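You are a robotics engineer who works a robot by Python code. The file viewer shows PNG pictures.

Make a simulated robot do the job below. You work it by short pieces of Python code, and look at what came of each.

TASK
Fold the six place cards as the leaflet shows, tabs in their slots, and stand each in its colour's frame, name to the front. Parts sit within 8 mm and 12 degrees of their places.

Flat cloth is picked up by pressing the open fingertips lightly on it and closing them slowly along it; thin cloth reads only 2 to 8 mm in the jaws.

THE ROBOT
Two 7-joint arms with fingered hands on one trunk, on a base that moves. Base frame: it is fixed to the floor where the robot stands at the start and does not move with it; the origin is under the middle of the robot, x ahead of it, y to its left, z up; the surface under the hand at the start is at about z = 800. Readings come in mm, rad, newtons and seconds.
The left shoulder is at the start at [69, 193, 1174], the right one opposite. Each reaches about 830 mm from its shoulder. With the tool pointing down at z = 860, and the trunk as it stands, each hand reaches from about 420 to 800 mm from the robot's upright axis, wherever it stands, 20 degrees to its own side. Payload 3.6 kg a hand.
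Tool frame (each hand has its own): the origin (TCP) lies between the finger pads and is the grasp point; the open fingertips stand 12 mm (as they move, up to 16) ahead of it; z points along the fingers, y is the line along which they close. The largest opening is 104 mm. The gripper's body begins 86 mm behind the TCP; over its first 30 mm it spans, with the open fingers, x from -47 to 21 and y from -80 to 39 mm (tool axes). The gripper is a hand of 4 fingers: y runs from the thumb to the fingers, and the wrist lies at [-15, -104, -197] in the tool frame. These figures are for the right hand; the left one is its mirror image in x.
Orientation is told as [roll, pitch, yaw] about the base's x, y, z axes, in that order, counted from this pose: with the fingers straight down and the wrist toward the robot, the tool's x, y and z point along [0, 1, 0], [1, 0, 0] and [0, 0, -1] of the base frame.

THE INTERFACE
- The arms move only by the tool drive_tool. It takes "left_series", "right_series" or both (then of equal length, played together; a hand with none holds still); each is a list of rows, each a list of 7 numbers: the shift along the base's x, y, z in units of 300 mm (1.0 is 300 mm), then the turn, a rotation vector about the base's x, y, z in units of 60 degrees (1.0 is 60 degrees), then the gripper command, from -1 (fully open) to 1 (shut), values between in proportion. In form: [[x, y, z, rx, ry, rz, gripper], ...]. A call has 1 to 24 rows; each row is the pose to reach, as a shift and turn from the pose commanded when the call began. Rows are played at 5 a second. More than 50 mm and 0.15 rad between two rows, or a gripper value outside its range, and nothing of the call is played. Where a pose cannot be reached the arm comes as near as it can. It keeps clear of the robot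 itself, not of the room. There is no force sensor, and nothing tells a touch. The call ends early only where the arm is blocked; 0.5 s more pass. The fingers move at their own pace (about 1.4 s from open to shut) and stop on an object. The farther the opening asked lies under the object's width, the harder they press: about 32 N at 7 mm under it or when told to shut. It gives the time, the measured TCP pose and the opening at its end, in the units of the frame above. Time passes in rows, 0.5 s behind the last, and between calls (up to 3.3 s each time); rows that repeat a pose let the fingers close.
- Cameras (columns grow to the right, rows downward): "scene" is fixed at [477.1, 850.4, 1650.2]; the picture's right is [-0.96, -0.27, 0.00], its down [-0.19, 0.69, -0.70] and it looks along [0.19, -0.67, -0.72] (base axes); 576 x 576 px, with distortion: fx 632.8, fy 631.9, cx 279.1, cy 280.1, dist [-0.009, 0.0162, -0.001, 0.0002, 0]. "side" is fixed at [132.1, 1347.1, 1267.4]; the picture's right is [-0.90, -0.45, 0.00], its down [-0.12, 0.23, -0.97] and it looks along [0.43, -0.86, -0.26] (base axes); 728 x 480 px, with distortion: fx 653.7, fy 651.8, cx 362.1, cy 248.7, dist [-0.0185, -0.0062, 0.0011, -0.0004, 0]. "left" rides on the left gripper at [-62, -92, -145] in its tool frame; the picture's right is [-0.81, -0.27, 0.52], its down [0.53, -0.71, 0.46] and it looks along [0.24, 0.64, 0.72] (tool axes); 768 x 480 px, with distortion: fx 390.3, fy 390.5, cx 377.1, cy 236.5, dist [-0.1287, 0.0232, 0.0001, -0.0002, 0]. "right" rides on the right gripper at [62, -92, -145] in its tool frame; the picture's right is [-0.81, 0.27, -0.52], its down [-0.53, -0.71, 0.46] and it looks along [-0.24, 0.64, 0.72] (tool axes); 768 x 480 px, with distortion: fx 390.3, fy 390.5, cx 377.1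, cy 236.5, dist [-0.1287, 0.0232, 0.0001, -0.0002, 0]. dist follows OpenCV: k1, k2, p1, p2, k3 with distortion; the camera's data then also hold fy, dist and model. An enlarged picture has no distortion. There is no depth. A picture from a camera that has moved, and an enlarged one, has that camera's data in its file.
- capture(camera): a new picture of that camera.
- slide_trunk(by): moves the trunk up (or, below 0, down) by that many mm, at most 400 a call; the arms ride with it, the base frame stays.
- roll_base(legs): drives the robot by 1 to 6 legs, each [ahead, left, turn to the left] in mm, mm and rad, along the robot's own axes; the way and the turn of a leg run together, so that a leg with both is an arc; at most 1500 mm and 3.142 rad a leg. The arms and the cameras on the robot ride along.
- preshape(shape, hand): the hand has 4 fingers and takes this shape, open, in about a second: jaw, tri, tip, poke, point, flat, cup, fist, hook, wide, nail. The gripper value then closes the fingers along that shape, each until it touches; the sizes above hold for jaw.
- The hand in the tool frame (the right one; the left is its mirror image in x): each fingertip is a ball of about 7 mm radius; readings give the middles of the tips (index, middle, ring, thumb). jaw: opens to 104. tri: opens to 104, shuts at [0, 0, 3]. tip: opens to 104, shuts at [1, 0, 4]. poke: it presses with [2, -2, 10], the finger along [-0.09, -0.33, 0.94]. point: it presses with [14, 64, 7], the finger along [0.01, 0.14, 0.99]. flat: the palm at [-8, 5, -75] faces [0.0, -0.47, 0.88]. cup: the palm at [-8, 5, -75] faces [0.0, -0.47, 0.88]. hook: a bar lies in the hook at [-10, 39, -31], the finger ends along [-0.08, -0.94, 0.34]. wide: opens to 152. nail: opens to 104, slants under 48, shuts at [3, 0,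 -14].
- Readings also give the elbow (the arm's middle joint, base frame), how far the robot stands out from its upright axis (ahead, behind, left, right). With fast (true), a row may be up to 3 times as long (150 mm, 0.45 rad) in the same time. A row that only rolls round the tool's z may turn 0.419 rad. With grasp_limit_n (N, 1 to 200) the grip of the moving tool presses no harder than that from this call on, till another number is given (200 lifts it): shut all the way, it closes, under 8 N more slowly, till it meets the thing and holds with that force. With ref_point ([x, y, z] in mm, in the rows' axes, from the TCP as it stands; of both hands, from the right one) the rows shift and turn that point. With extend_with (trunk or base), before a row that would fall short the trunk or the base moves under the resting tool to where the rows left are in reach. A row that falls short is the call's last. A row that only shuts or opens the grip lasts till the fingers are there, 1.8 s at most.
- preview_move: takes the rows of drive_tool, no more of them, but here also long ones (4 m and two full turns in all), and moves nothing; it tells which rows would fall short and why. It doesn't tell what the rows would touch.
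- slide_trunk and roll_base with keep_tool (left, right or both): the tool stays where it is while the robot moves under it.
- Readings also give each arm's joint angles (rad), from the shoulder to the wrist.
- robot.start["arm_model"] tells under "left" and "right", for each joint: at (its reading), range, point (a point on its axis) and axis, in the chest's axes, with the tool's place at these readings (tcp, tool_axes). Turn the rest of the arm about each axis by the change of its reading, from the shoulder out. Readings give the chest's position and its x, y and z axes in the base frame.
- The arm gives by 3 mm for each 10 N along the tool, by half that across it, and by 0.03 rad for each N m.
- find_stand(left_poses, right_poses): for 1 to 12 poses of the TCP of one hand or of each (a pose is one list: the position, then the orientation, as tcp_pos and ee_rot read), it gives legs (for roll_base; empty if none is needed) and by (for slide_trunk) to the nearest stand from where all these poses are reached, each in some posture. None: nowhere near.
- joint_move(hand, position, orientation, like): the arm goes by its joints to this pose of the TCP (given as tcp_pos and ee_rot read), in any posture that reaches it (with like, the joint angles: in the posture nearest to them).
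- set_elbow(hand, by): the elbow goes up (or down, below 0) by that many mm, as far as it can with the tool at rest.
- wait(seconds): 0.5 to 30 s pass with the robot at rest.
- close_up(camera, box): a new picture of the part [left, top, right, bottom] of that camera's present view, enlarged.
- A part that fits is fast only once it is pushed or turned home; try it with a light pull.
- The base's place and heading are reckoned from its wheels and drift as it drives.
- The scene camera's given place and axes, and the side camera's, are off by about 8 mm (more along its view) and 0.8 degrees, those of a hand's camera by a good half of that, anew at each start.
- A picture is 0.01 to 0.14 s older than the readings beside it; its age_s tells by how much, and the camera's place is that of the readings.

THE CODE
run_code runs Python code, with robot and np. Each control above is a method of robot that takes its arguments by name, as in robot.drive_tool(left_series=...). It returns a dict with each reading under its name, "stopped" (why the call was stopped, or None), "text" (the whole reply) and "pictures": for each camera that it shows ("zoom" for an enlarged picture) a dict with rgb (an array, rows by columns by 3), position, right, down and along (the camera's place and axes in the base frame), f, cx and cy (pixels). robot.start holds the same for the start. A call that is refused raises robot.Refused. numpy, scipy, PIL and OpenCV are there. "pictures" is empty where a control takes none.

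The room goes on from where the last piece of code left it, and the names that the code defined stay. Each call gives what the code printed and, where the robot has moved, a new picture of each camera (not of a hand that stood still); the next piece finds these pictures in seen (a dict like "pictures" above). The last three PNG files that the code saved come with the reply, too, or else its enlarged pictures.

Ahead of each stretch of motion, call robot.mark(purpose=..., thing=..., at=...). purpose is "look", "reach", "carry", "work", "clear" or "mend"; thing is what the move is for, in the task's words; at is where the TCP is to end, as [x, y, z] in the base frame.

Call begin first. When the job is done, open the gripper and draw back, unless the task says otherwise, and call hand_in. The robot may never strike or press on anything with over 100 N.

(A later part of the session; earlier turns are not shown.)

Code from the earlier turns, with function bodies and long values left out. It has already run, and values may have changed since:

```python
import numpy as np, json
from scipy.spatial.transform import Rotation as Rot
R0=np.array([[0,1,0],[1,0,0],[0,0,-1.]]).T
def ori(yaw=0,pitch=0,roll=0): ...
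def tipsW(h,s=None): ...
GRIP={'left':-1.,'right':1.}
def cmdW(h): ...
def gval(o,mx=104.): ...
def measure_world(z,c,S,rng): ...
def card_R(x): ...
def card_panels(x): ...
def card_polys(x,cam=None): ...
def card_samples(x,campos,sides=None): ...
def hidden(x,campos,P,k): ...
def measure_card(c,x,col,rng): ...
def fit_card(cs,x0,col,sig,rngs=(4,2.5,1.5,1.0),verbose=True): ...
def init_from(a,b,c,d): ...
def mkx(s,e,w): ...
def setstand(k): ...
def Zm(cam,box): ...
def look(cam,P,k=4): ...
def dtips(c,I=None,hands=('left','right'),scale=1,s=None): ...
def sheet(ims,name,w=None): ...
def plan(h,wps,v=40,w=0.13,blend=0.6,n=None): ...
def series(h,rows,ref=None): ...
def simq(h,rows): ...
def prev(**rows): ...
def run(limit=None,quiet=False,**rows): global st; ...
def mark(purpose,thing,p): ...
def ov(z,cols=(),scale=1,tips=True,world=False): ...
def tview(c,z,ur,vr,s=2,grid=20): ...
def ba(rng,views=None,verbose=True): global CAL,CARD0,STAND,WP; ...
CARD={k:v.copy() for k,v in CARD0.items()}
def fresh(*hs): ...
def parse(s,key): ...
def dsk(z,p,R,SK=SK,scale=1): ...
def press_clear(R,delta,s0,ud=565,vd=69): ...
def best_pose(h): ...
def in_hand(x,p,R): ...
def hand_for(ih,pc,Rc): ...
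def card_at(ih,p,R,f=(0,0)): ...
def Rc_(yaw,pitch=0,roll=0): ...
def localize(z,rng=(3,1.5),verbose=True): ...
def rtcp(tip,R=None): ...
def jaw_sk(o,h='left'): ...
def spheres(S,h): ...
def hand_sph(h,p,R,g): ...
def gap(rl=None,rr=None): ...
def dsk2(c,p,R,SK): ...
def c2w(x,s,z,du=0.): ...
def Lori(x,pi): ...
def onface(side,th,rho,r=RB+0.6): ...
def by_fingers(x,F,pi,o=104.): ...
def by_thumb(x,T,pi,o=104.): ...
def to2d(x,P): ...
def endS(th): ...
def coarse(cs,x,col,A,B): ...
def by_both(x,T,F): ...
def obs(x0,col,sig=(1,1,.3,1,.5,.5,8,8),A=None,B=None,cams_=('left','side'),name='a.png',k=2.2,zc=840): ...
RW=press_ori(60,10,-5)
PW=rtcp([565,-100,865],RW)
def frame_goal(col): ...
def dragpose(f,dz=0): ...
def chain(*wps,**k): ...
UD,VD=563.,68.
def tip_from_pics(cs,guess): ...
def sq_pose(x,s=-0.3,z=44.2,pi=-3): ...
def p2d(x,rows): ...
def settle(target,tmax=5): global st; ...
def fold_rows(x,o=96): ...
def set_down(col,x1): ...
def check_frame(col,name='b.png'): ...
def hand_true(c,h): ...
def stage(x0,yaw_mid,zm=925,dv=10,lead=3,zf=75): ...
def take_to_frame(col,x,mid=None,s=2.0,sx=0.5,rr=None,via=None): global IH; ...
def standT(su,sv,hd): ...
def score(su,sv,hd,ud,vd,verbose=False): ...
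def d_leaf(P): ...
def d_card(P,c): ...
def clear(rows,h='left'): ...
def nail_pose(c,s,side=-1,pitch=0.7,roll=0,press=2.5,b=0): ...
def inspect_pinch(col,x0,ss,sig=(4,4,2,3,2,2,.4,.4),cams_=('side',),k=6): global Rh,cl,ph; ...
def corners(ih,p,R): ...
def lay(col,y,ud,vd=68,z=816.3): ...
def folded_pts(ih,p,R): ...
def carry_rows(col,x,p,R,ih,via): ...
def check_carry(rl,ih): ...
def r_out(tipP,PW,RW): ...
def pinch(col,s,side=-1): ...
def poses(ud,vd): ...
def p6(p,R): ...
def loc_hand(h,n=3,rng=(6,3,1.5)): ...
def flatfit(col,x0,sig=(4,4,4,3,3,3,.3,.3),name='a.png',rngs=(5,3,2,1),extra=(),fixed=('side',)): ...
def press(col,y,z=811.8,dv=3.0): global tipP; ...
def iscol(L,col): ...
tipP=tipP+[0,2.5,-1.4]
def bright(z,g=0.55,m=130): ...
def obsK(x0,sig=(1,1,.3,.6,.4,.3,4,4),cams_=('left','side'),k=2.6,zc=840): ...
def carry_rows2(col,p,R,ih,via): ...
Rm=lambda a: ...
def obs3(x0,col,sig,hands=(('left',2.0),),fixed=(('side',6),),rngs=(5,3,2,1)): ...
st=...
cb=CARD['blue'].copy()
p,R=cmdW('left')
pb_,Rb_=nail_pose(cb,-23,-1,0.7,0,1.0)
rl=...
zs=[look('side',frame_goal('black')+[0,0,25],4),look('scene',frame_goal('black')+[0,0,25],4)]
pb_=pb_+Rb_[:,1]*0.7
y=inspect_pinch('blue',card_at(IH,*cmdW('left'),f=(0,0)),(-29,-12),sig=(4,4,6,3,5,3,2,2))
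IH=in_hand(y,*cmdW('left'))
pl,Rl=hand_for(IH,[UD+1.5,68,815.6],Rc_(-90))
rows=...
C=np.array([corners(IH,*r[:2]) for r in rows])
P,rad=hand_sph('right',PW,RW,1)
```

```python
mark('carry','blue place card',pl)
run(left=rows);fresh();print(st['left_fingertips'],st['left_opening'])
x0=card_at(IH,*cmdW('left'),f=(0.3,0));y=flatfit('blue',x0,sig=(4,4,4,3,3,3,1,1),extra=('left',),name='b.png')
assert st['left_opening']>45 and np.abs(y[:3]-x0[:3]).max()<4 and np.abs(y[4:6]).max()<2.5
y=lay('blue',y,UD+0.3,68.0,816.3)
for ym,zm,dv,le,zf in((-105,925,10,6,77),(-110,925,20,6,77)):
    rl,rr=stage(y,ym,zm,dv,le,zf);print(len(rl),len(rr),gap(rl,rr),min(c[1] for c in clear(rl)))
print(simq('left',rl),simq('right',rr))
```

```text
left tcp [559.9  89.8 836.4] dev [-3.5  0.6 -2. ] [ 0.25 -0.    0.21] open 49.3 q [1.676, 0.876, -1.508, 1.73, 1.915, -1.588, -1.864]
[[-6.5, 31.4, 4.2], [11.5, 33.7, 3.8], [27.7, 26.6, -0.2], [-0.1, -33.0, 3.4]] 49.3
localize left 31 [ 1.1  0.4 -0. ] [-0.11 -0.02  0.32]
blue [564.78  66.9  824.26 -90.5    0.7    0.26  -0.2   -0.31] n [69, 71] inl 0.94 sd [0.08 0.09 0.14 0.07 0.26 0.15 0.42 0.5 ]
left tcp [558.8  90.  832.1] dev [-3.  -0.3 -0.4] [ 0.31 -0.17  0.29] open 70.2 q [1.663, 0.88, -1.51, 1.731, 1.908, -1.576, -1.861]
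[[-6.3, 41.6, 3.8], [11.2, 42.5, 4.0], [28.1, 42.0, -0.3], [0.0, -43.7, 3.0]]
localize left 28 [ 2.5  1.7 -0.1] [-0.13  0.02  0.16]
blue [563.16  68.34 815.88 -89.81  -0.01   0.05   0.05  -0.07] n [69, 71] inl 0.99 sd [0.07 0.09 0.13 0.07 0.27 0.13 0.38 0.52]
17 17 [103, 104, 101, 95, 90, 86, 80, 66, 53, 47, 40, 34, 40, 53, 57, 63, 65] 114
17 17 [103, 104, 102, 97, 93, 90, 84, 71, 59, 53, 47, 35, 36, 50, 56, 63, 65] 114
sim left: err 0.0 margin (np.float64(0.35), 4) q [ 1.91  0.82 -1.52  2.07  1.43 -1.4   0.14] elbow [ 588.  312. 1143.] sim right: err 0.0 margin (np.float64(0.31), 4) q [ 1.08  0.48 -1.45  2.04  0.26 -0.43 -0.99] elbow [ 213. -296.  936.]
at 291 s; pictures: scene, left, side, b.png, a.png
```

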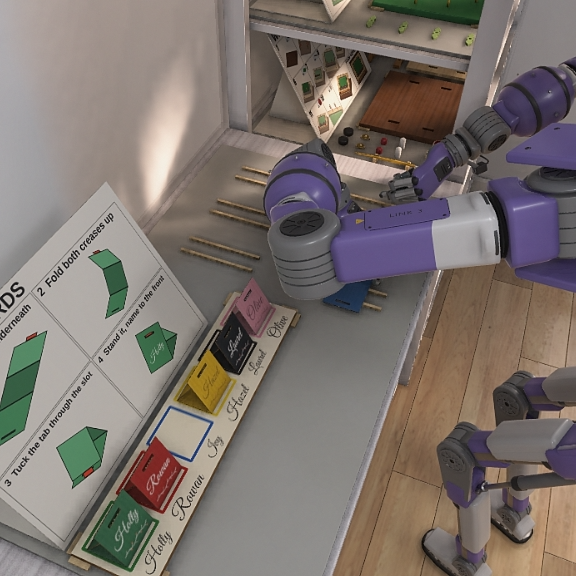

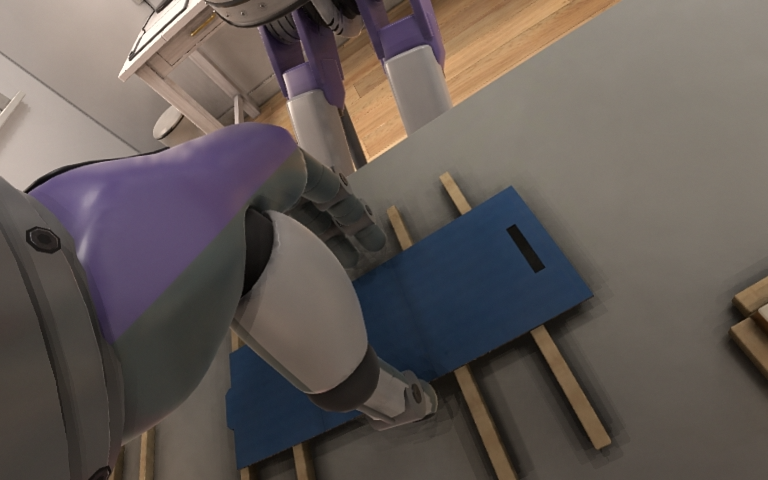

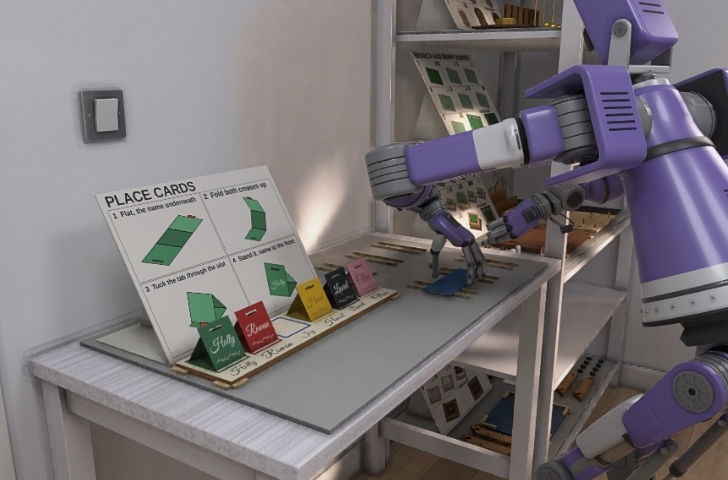

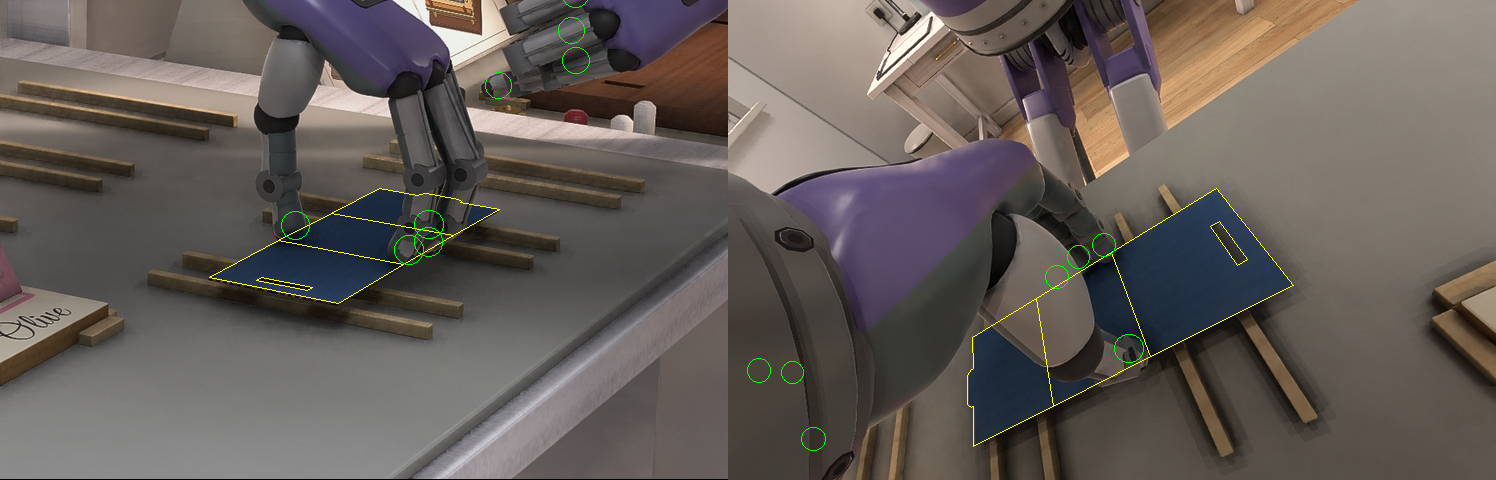

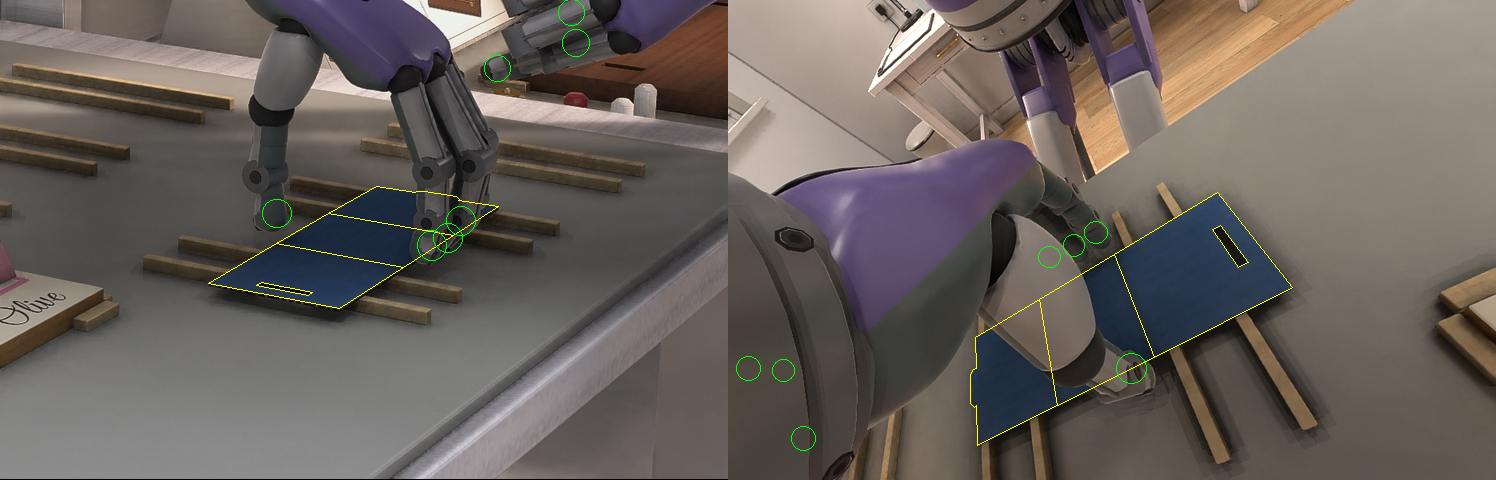

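```python
mark('reach','blue place card (middle panel and tab end)',rl[-1][0])
run(left=rl,right=rr);fresh()
y0=y.copy();y=flatfit('blue',y,sig=(4,4,1,3,1,1,1,1),extra=('left',));print(tipsW('right')[0])
assert np.abs(y[:2]-y0[:2]).max()<2 and abs(y[3]-y0[3])<1.5
x=press('blue',y,810.4,4.2)
rl=fold_rows(x);print(len(rl),gap(rl),simq('left',rl),min(c[1] for c in clear(rl)))
```

```text
left tcp [559.6  19.2 915.2] dev [-2.2  0.1 -0.7] [ 0.04 -0.1   0.5 ] open 96.2 q [1.911, 0.819, -1.529, 2.082, 1.426, -1.393, 0.164]
right tcp [537.4  68.3 835.1] dev [ 1.5 -1.3  1.3] [-0.16  0.23 -0.36] open 0.1 q [1.1, 0.48, -1.471, 2.042, 0.227, -0.438, -0.935]
localize left 77 [ 0.6 -0.8 -0.4] [-0.06 -0.13  0.09]
blue [563.1   68.24 815.87 -89.83  -0.09   0.11   0.11  -0.18] n [74, 79] inl 0.96 sd [0.11 0.14 0.14 0.09 0.26 0.14 0.37 0.46]
[539.16  70.57 831.8 ]
right tcp [534.7  72.8 819.4] dev [0.3 1.1 5.4] [ 0.04 -0.2  -0.09] open 0.1 q [1.063, 0.473, -1.475, 1.995, 0.195, -0.391, -0.948]
[536.6   70.48 815.41] [2.8, -1.6, 1.1]
blue [563.13  67.85 808.69 -89.89   0.57   0.03  42.01  26.16] n [73, 54] inl 0.94 sd [0.08 0.16 0.18 0.06 0.47 0.14 0.64 0.89]
knuckles u [np.float64(513.9), np.float64(511.7), np.float64(513.9)] card edge 529.1
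30 [75, 65, 53, 46, 43, 44, 48, 46, 46, 45, 44, 40, 36, 33, 31, 30, 31, 34, 38, 43, 43, 39, 38, 35, 32, 31, 30, 30, 30, 30] sim left: err 0.0 margin (np.float64(0.25), 4) q [ 1.58  1.26 -1.49  2.22  1.33 -0.78 -0.17] elbow [ 515.  437. 1122.] 121
at 299 s; pictures: scene, right, left, side, a.png
```

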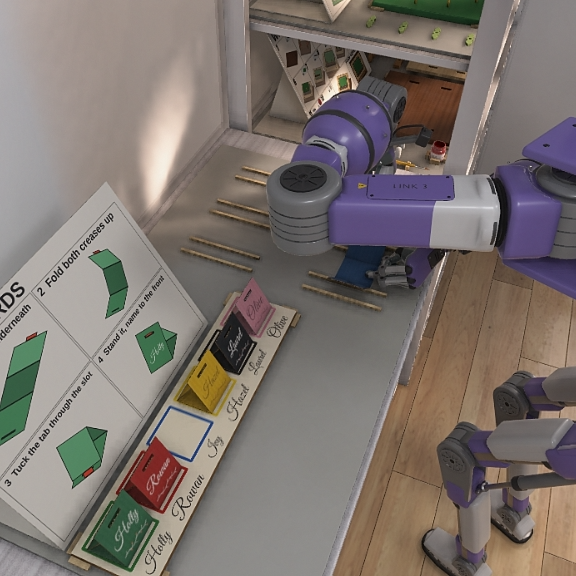

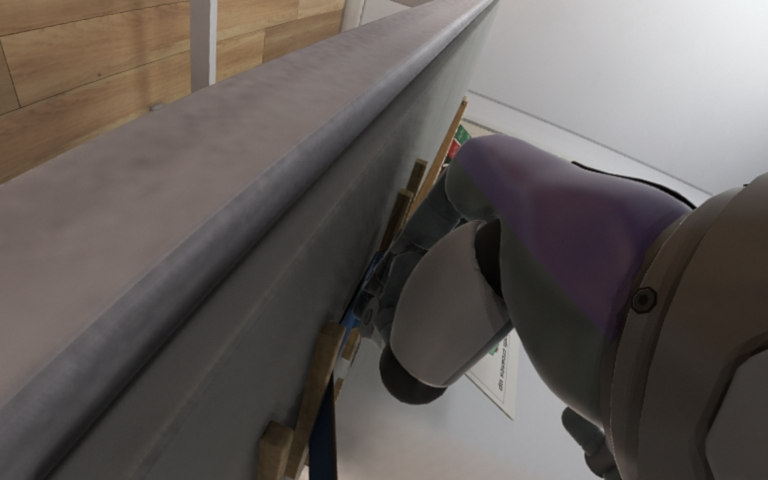

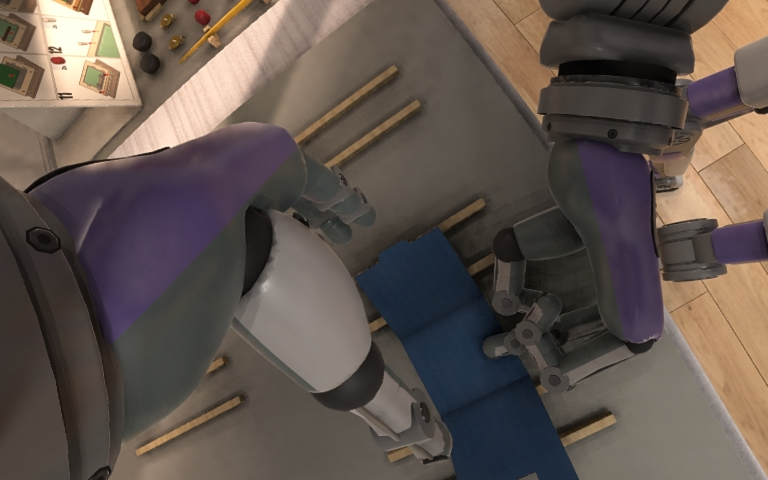

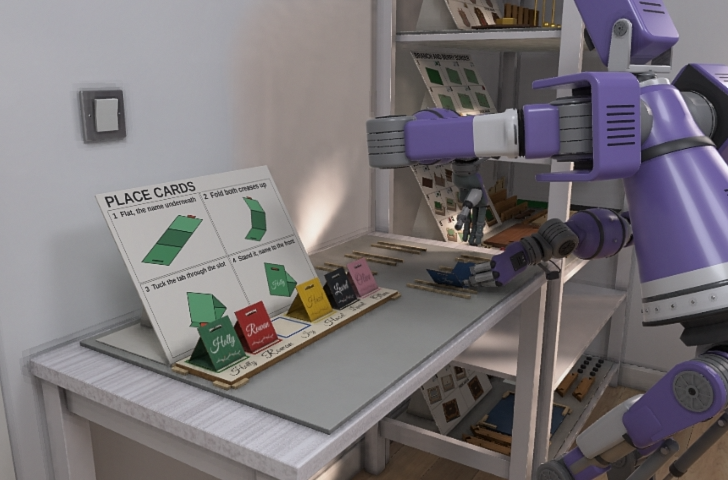

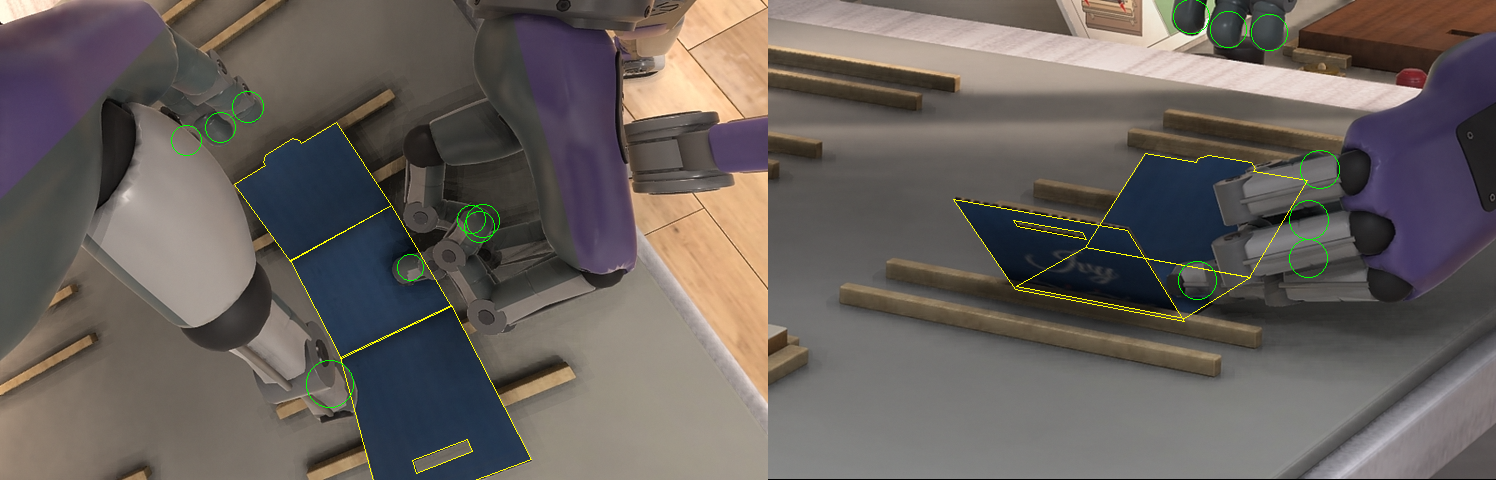

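```python
mark('work','blue place card (fold both panels up)',rl[-1][0])
run(left=rl,limit=8);settle(29.5);fresh()
x1,zs,cs=obs(np.r_[x[:2],808.6,x[3],0,0,112,120],'blue',A=range(100,124,3),B=range(110,136,3),k=2.6,cams_=('left','side','right'))
ph,Rh=hand_true(cs[0],'left');print(ph-cmdW('left')[0])
sheet([bright(look('left',c2w(x,0,52,-12),6),0.8,170),bright(look('side',c2w(x,0,40,0),6),0.8,170)],'b.png')
```

```text
left tcp [558.6  68.8 852.5] dev [-3.1  0.6 -0.3] [-0.25  0.06  0.07] open 56.6 q [1.635, 1.264, -1.552, 2.232, 1.321, -0.761, -0.15]
t 307.9 open 27.3; t 308.6 open 25.1; t 309.2 open 23.7; t 309.8 open 18.8; t 310.3 open 18.1; t 310.8 open 18.1; [[-5.3, 16.3, 4.3], [11.1, 13.7, 4.1], [27.6, 11.3, 1.7], [-0.4, -20.0, 2.7]]
blue [563.19  68.87 808.72 -90.19  -0.2    0.13 115.37 123.14] n [31, 39, 10] inl 0.92 sd [0.1  0.2  0.22 0.17 0.38 0.14 0.48 0.35]
[-1.64 -0.75 -0.83]
at 311 s; pictures: scene, left, side, b.png
```

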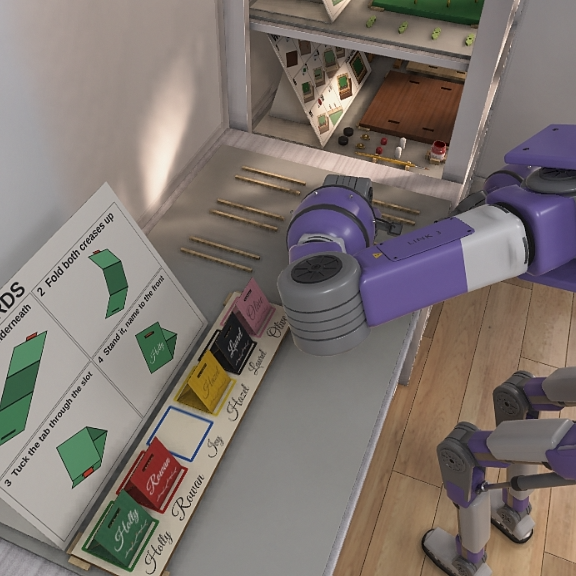

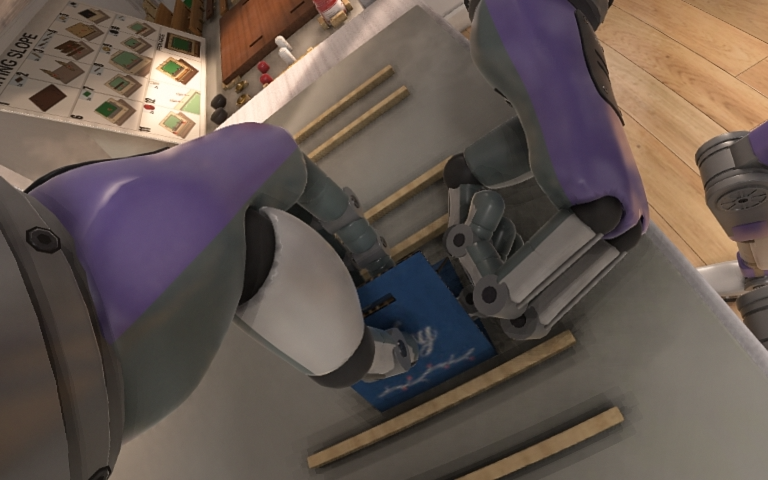

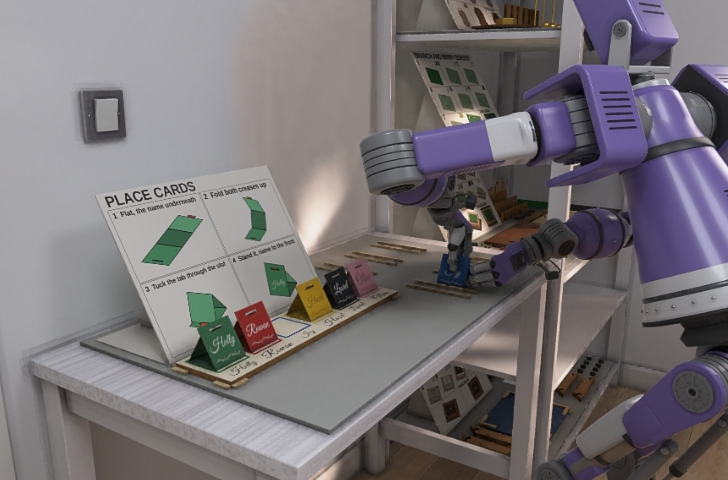

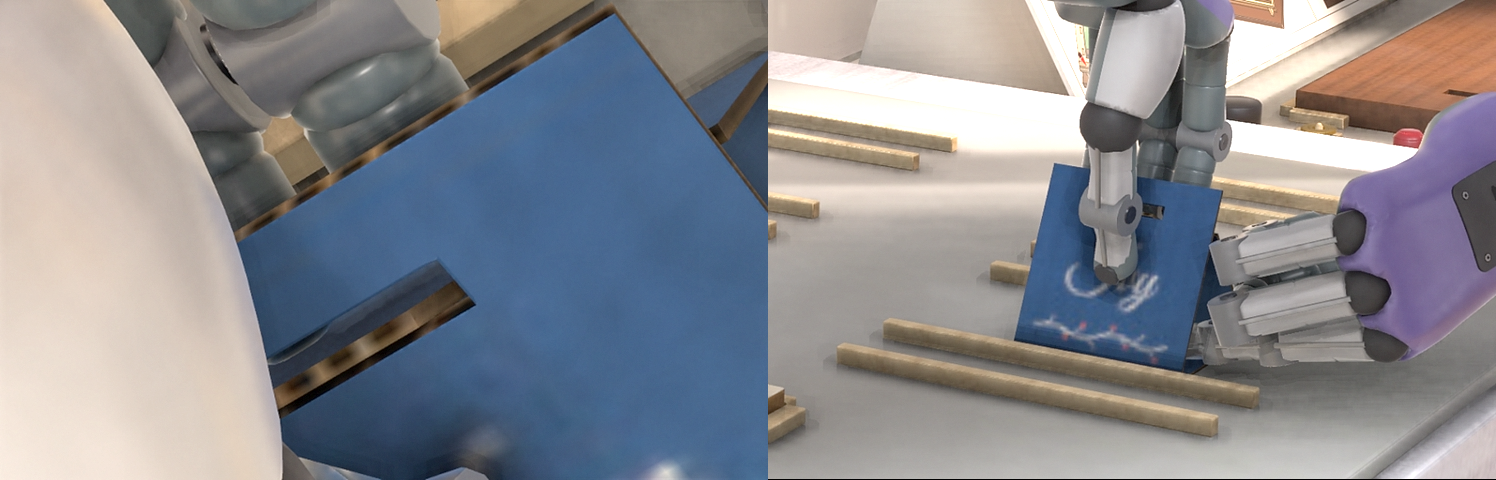

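```python
mark('work','blue place card (tuck the tab through the slot)',sq_pose(x,0.5)[0])
run(left=[(*sq_pose(x,0.7),gval(23))]);print(st['left_opening'],st['left_fingertips']);fresh()
x1,zs,cs=obs(np.r_[x1[:2],808.6,x1[3],0,0,114,120],'blue',A=range(106,122,2),B=range(112,128,2),k=2.6,cams_=('left','side','right'))
ph,Rh=hand_true(cs[0],'left');print(ph-cmdW('left')[0])
sheet([bright(look('left',c2w(x,0,52,-12),6),0.8,170),bright(look('side',c2w(x,0,40,0),6),0.8,170)],'b.png')
```

```text
left tcp [558.5  67.9 850.4] dev [-3.2  0.8 -2.4] [-0.25  0.06  0.07] open 20.0 q [1.635, 1.26, -1.55, 2.231, 1.318, -0.761, -0.147]
20.0 [[-5.7, 17.8, 4.3], [10.9, 17.4, 4.1], [27.7, 16.5, 0.1], [-0.4, -20.0, 2.7]]
blue [563.21  68.78 808.65 -90.19  -0.1    0.06 117.52 119.58] n [32, 40, 11] inl 0.93 sd [0.1  0.19 0.2  0.18 0.35 0.14 0.44 0.51]
[-1.52 -0.71 -1.4 ]
at 311 s; pictures: scene, side, b.png
```

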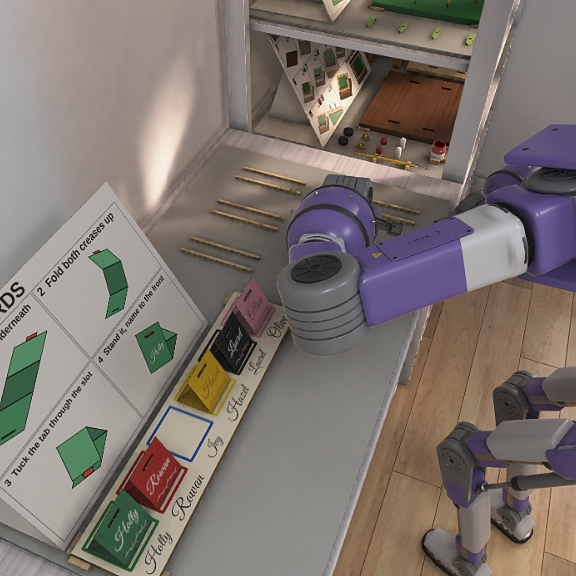

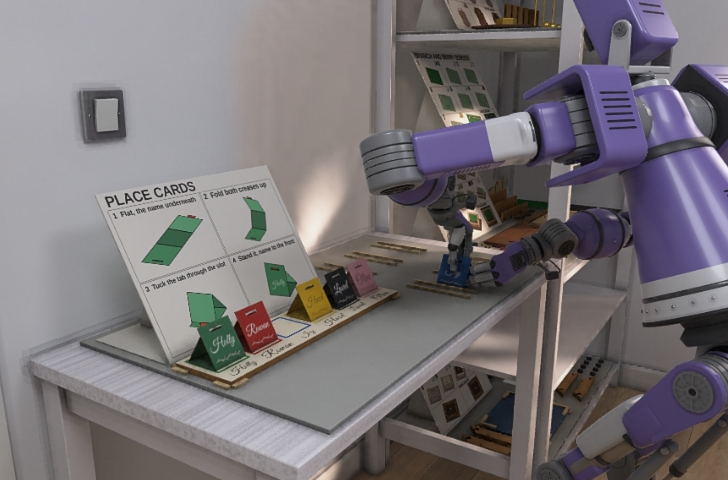

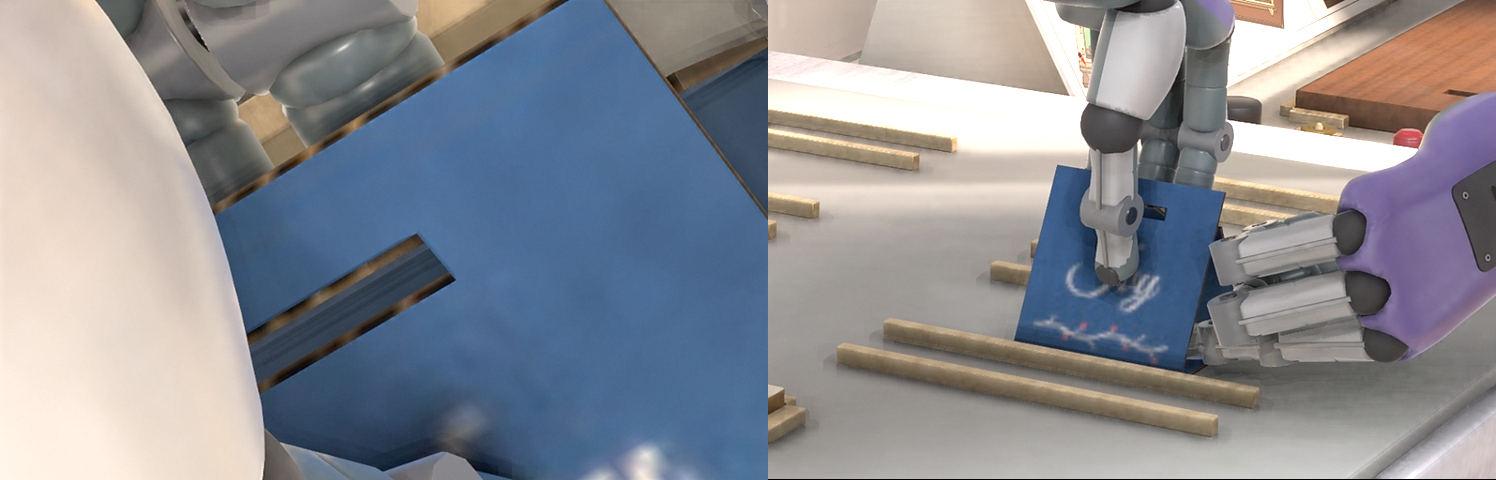

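```python
run(left=[(*sq_pose(x,s),gval(12)) for s in(0.9,1.4,2.0,2.4)]);print(st['left_opening'],st['left_fingertips']);fresh()
x1,zs,cs=obs(np.r_[x1[:2],808.6,x1[3],0,0,119,121],'blue',A=range(112,124,2),B=range(116,126,2),k=2.6,cams_=('left','side','right'))
sheet([bright(look('left',c2w(x,0,52,-12),6),0.8,170),bright(look('side',c2w(x,0,40,0),6),0.8,170)],'b.png')
```

```text
left tcp [557.8  66.3 851.2] dev [-3.8  0.8 -1.6] [-0.25  0.06  0.07] open 17.3 q [1.682, 1.258, -1.602, 2.234, 1.318, -0.749, -0.134]
17.3 [[-6.3, 14.1, 4.6], [10.7, 15.2, 3.3], [27.9, 13.0, -0.2], [0.9, -16.8, 2.5]]
blue [563.13  68.67 808.72 -90.33  -0.18   0.04 119.22 120.44] n [33, 38, 10] inl 0.94 sd [0.1  0.2  0.23 0.17 0.38 0.13 0.48 0.46]
at 313 s; pictures: scene, side, b.png
```

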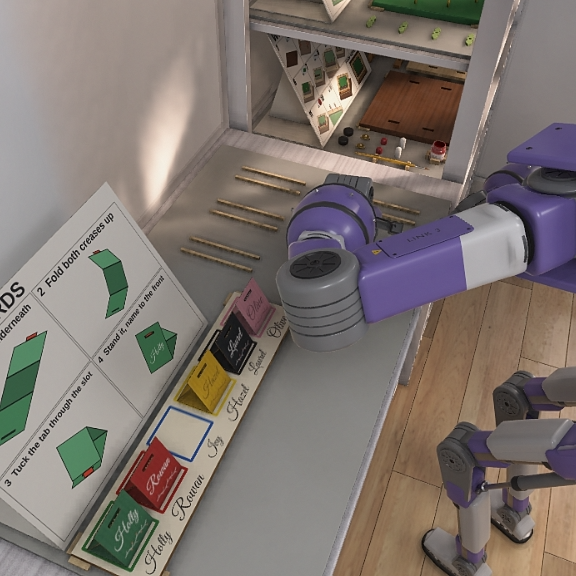

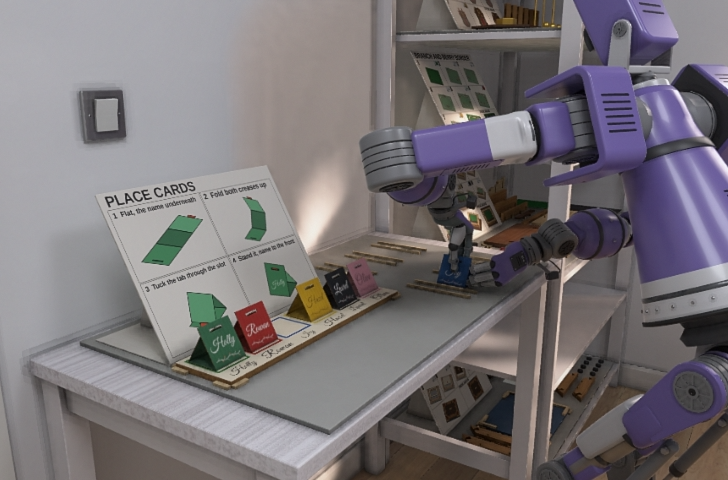

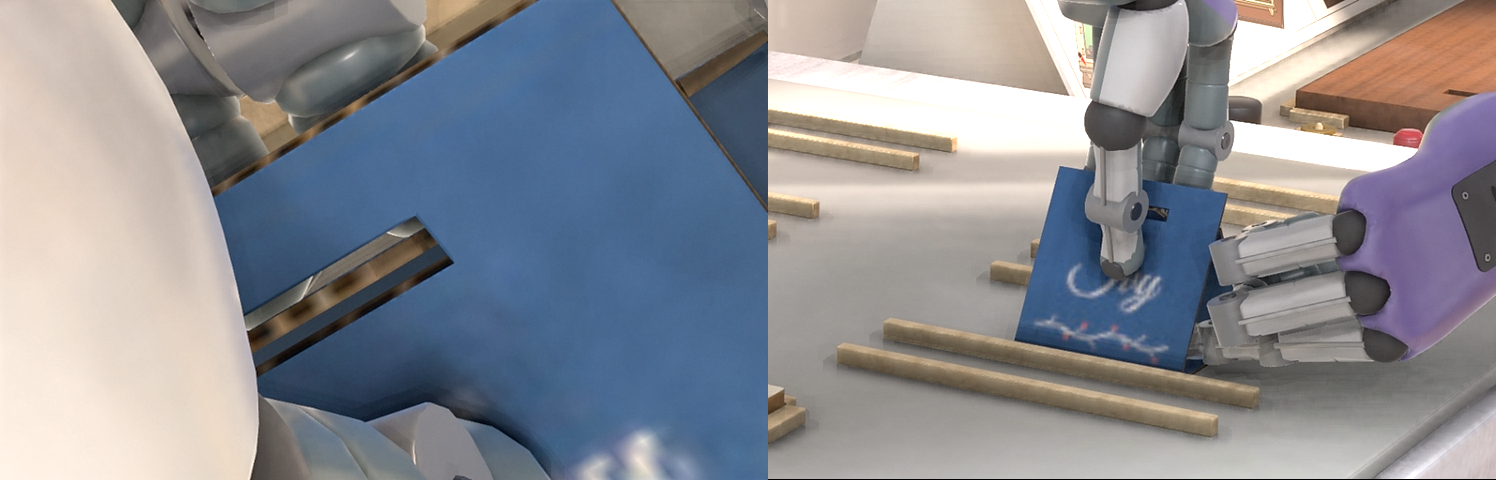

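```python
p,R=sq_pose(x,2.4)
mark('work','blue place card (press the tuck home)',p)
run(left=[(p,R,gval(8))]*2);print(st['left_opening'],st['left_fingertips']);fresh()
x1,zs,cs=obs(x1,'blue',k=2.6,cams_=('left','side','right'));za=bright(look('left',c2w(x,0,52,-12),6),0.8,170)
assert x1[6]>118.5 and 119<x1[7]<123.5
rr=r_out(tipP,PW,RW)
rl=[(p,R,GRIP['left'])]*7+plan('left',[(p+[0,0,16],R,None,6)]);print(len(rl),len(rr),min(gap(rl,rr)))
mark('carry','blue place card',frame_goal('blue')+[0,0,44])
run(left=rl,right=rr);fresh();print(st['left_fingertips'])
x0=x1.copy();x0[2]+=15;x0[4]=2
x1=obs3(x0,'blue',(3,3,3,4,4,3,.4,.4),hands=(('left',2.2),('right',2.5)))
sheet([za,bright(look('left',x1[:3]+[-12,0,52],6),0.8,170)],'b.png')
```

```text
left tcp [557.8  66.4 851.2] dev [-3.8  0.9 -1.6] [-0.25  0.06  0.07] open 17.0 q [1.682, 1.258, -1.602, 2.234, 1.318, -0.749, -0.134]
17.0 [[-6.3, 14.1, 4.6], [10.7, 15.2, 3.3], [27.9, 13.0, -0.2], [-0.2, -17.0, 2.8]]
blue [563.16  68.66 808.78 -90.31  -0.3    0.05 119.44 120.25] n [33, 38, 10] inl 0.91 sd [0.1  0.21 0.21 0.17 0.34 0.14 0.45 0.54]
12 13 27
left tcp [559.4  66.5 867.3] dev [-2.2  1.1 -1.5] [-0.25  0.06  0.07] open 16.9 q [1.709, 1.269, -1.58, 2.248, 1.358, -0.782, -0.14]
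right tcp [ 564.3 -102.   868.9] dev [ 0.5 -1.3  0.1] [-0.18 -0.2   0.15] open 0.1 q [1.655, 0.843, -1.758, 2.039, 0.874, -0.145, -1.042]
[[-5.2, 14.8, 3.9], [10.7, 15.2, 3.3], [27.9, 13.0, -0.2], [0.3, -14.6, 3.1]]
localize left 87 [ 0.1 -0.5  0.1] [-0.1   0.08  0.27]
localize right 210 [-1.1 -1.6  1.7] [-0.01  0.02  0.03]
blue [564.    69.04 825.07 -88.17   1.85   0.18 119.88 120.08] n [53, 36, 46] inl 0.76 sd [0.09 0.22 0.12 0.17 0.25 0.17 0.36 0.31]
at 317 s; pictures: scene, right, left, side, a.png, b.png
```

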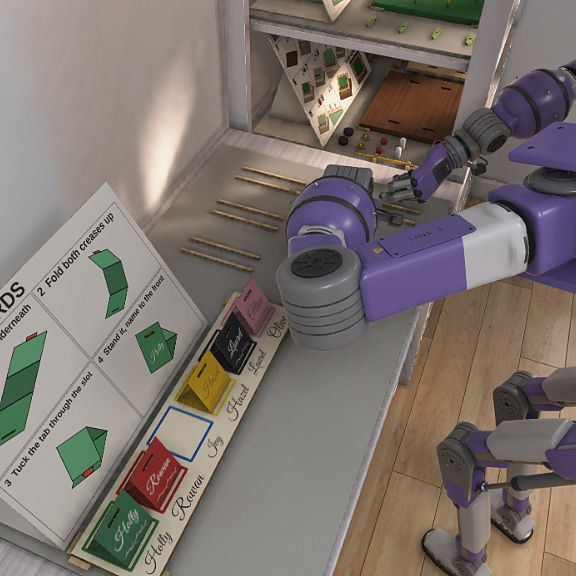

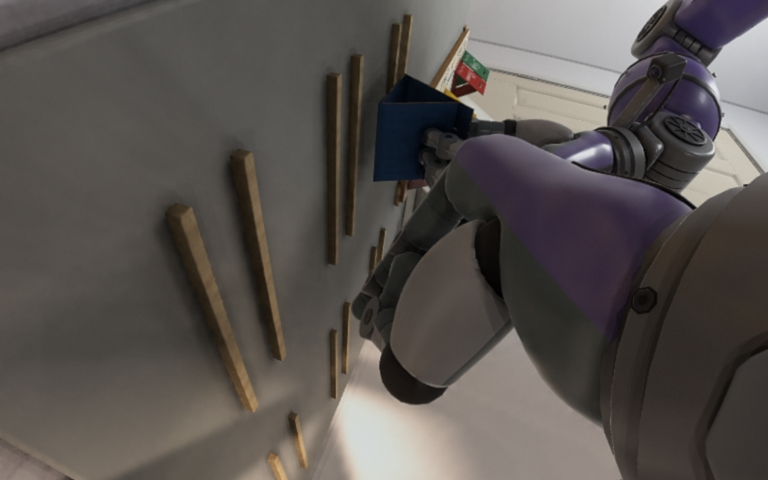

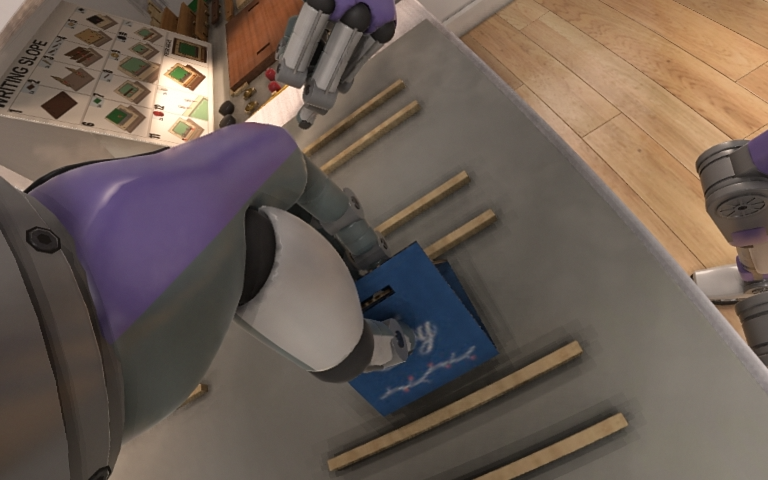

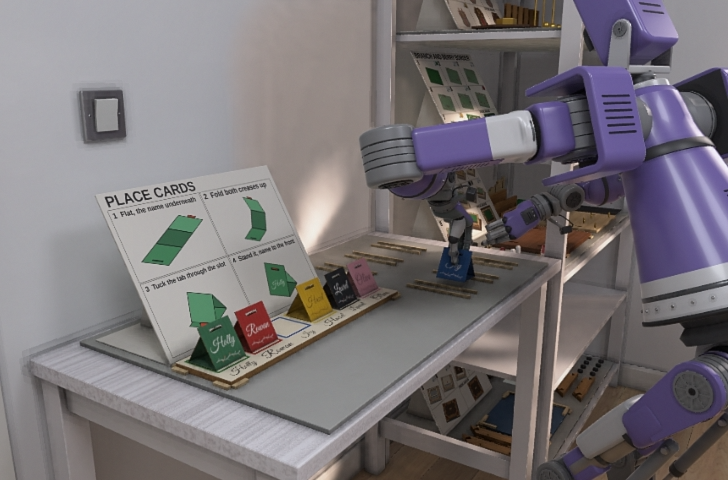

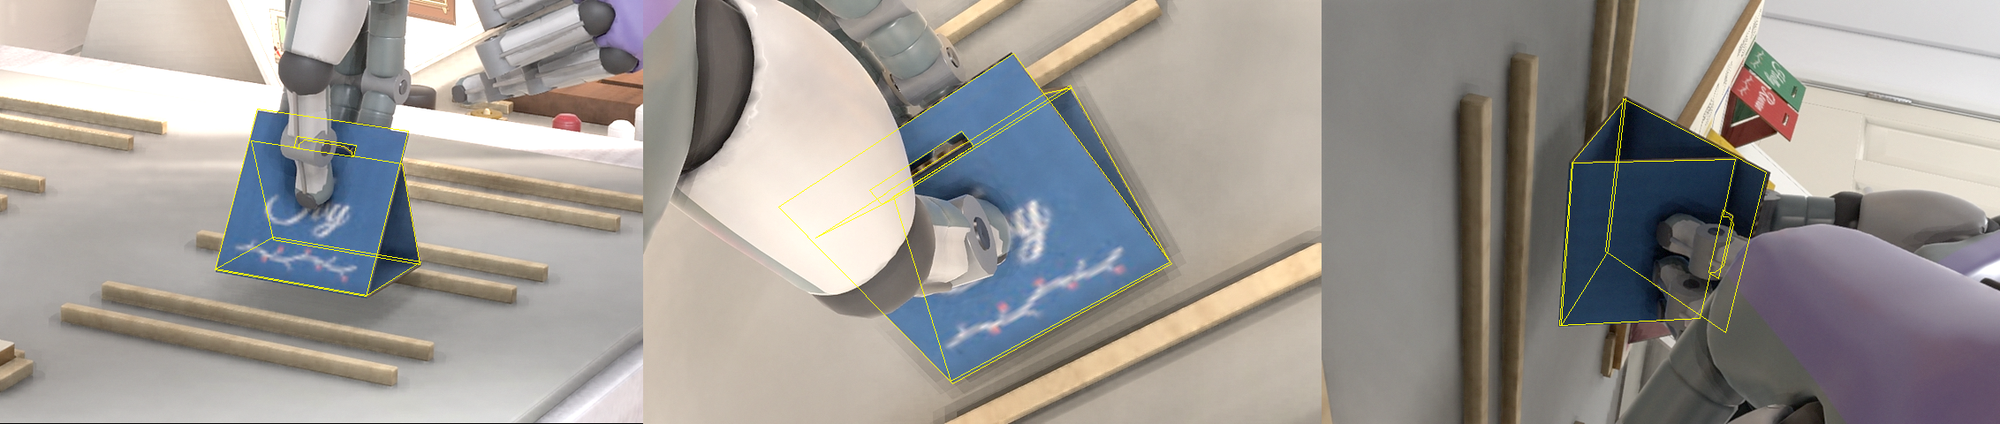

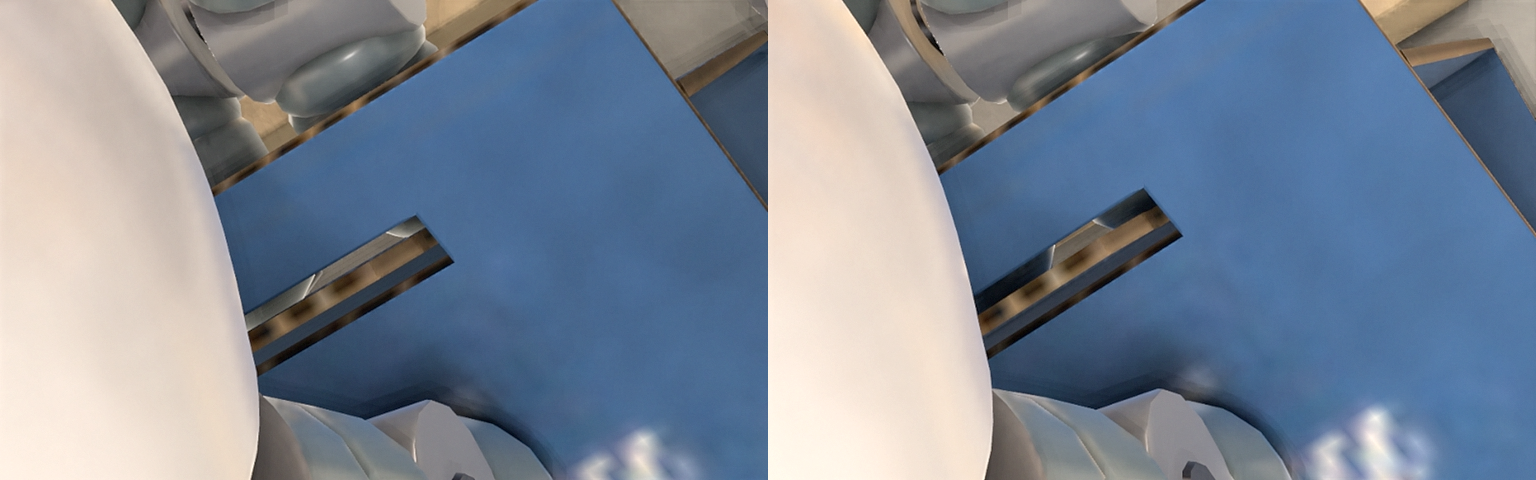

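```python
p,R=cmdW('left');IH=in_hand(x1,p,R);pf,Rf=hand_for(IH,frame_goal('blue'),Rc_(0));print(pf,Rot.from_matrix(Rf@R0.T).as_euler('ZYX',degrees=True))
Rm=lambda a:Rot.from_euler('z',a,degrees=True).as_matrix()@Rf
r1=plan('left',[(p+[3,10,14],None,None,14),([595,200,890],Rm(-70),None),([606,400,890],Rm(-38),None),([622,490,890],Rm(-14),None),([642,pf[1],888],Rm(-3),None,20)],v=38,w=0.11);check_carry(r1,IH)
r2=[(pf+[-30,0,18],Rf,0),(pf+[0,0,10],Rf,0),(pf,Rf,0)]
print(min(folded_pts(IH,*r[:2])[:,2].min() for r in r1[3:]));prev(left=r1+[(a,b,GRIP['left']) for a,b,_ in r2])
```

```text
[704.71 500.1  864.63] [-1.72  1.14 -0.13]
18 hand [115  44] card [('green', 97), ('red', 20), ('pink', 36), ('yellow', 20), ('black', 32)] sim left: err 0.0 margin (np.float64(0.23), 4) q [ 1.38  2.13 -1.59  1.89  1.63 -0.28  0.17] elbow [ 312.  528. 1261.]
842.027625644314
sim left: err 0.0 margin (np.float64(0.23), 4) q [ 1.32  1.93 -1.5   1.68  1.56 -0.32  0.31] elbow [ 368.  526. 1230.]
21 rows: every row is in reach | left fingertips at the last pose, as now bent (base frame): [[766.0, 419.0, 859.0], [768.0, 435.0, 860.0], [768.0, 452.0, 863.0], [737.0, 428.0, 861.0]]
at 317 s; pictures: scene, side
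```

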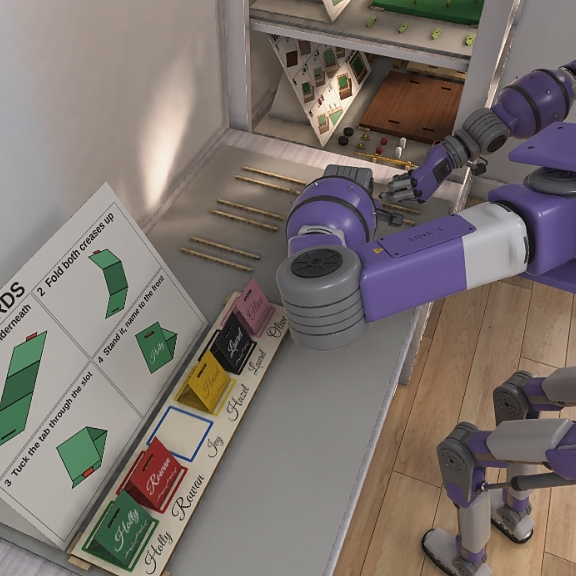

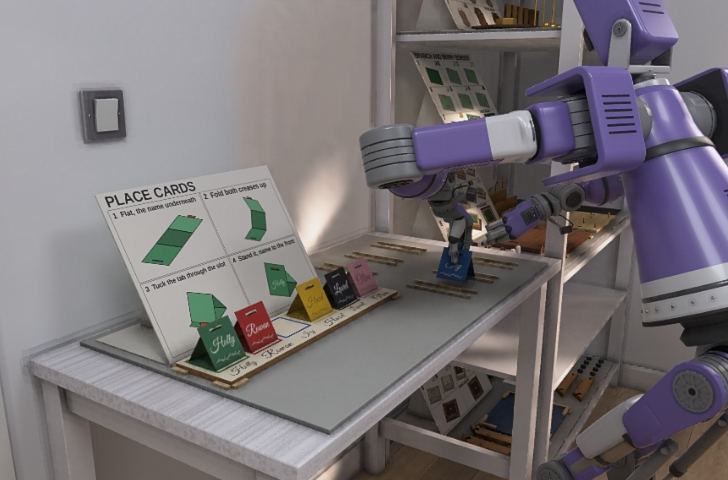

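```python
mark('carry','blue place card',pf)
run(left=r1);fresh();print(st['left_fingertips'])
x0=card_at(IH,*cmdW('left'),f=(119.7,120.3));print(x0)
x1=obs3(x0,'blue',(3,3,3,4,4,3,.3,.3),fixed=(('side',6),))
```

```text
left tcp [639.1 500.5 885.6] dev [-2.9  0.4 -2.4] [-0.22 -0.04  0.09] open 7.4 q [1.477, 2.138, -1.644, 1.892, 1.587, -0.321, 0.182]
[[-6.1, 10.3, 4.4], [11.0, 10.6, 4.4], [28.0, 12.0, -0.5], [0.3, -12.0, 3.1]]
[640.02 502.55 844.17  -3.     0.     0.   119.7  120.3 ]
localize left 117 [ 2.1 -1.4 -1.3] [ 0.   -0.12  0.19]
blue [640.   495.86 845.16  -1.97   0.52   1.21 119.7  120.3 ] n [1, 2] inl 0.67 sd [3.   3.1  1.22 4.41 3.96 3.74 0.3  0.3 ]
at 321 s; pictures: scene, left, side, a.png
```

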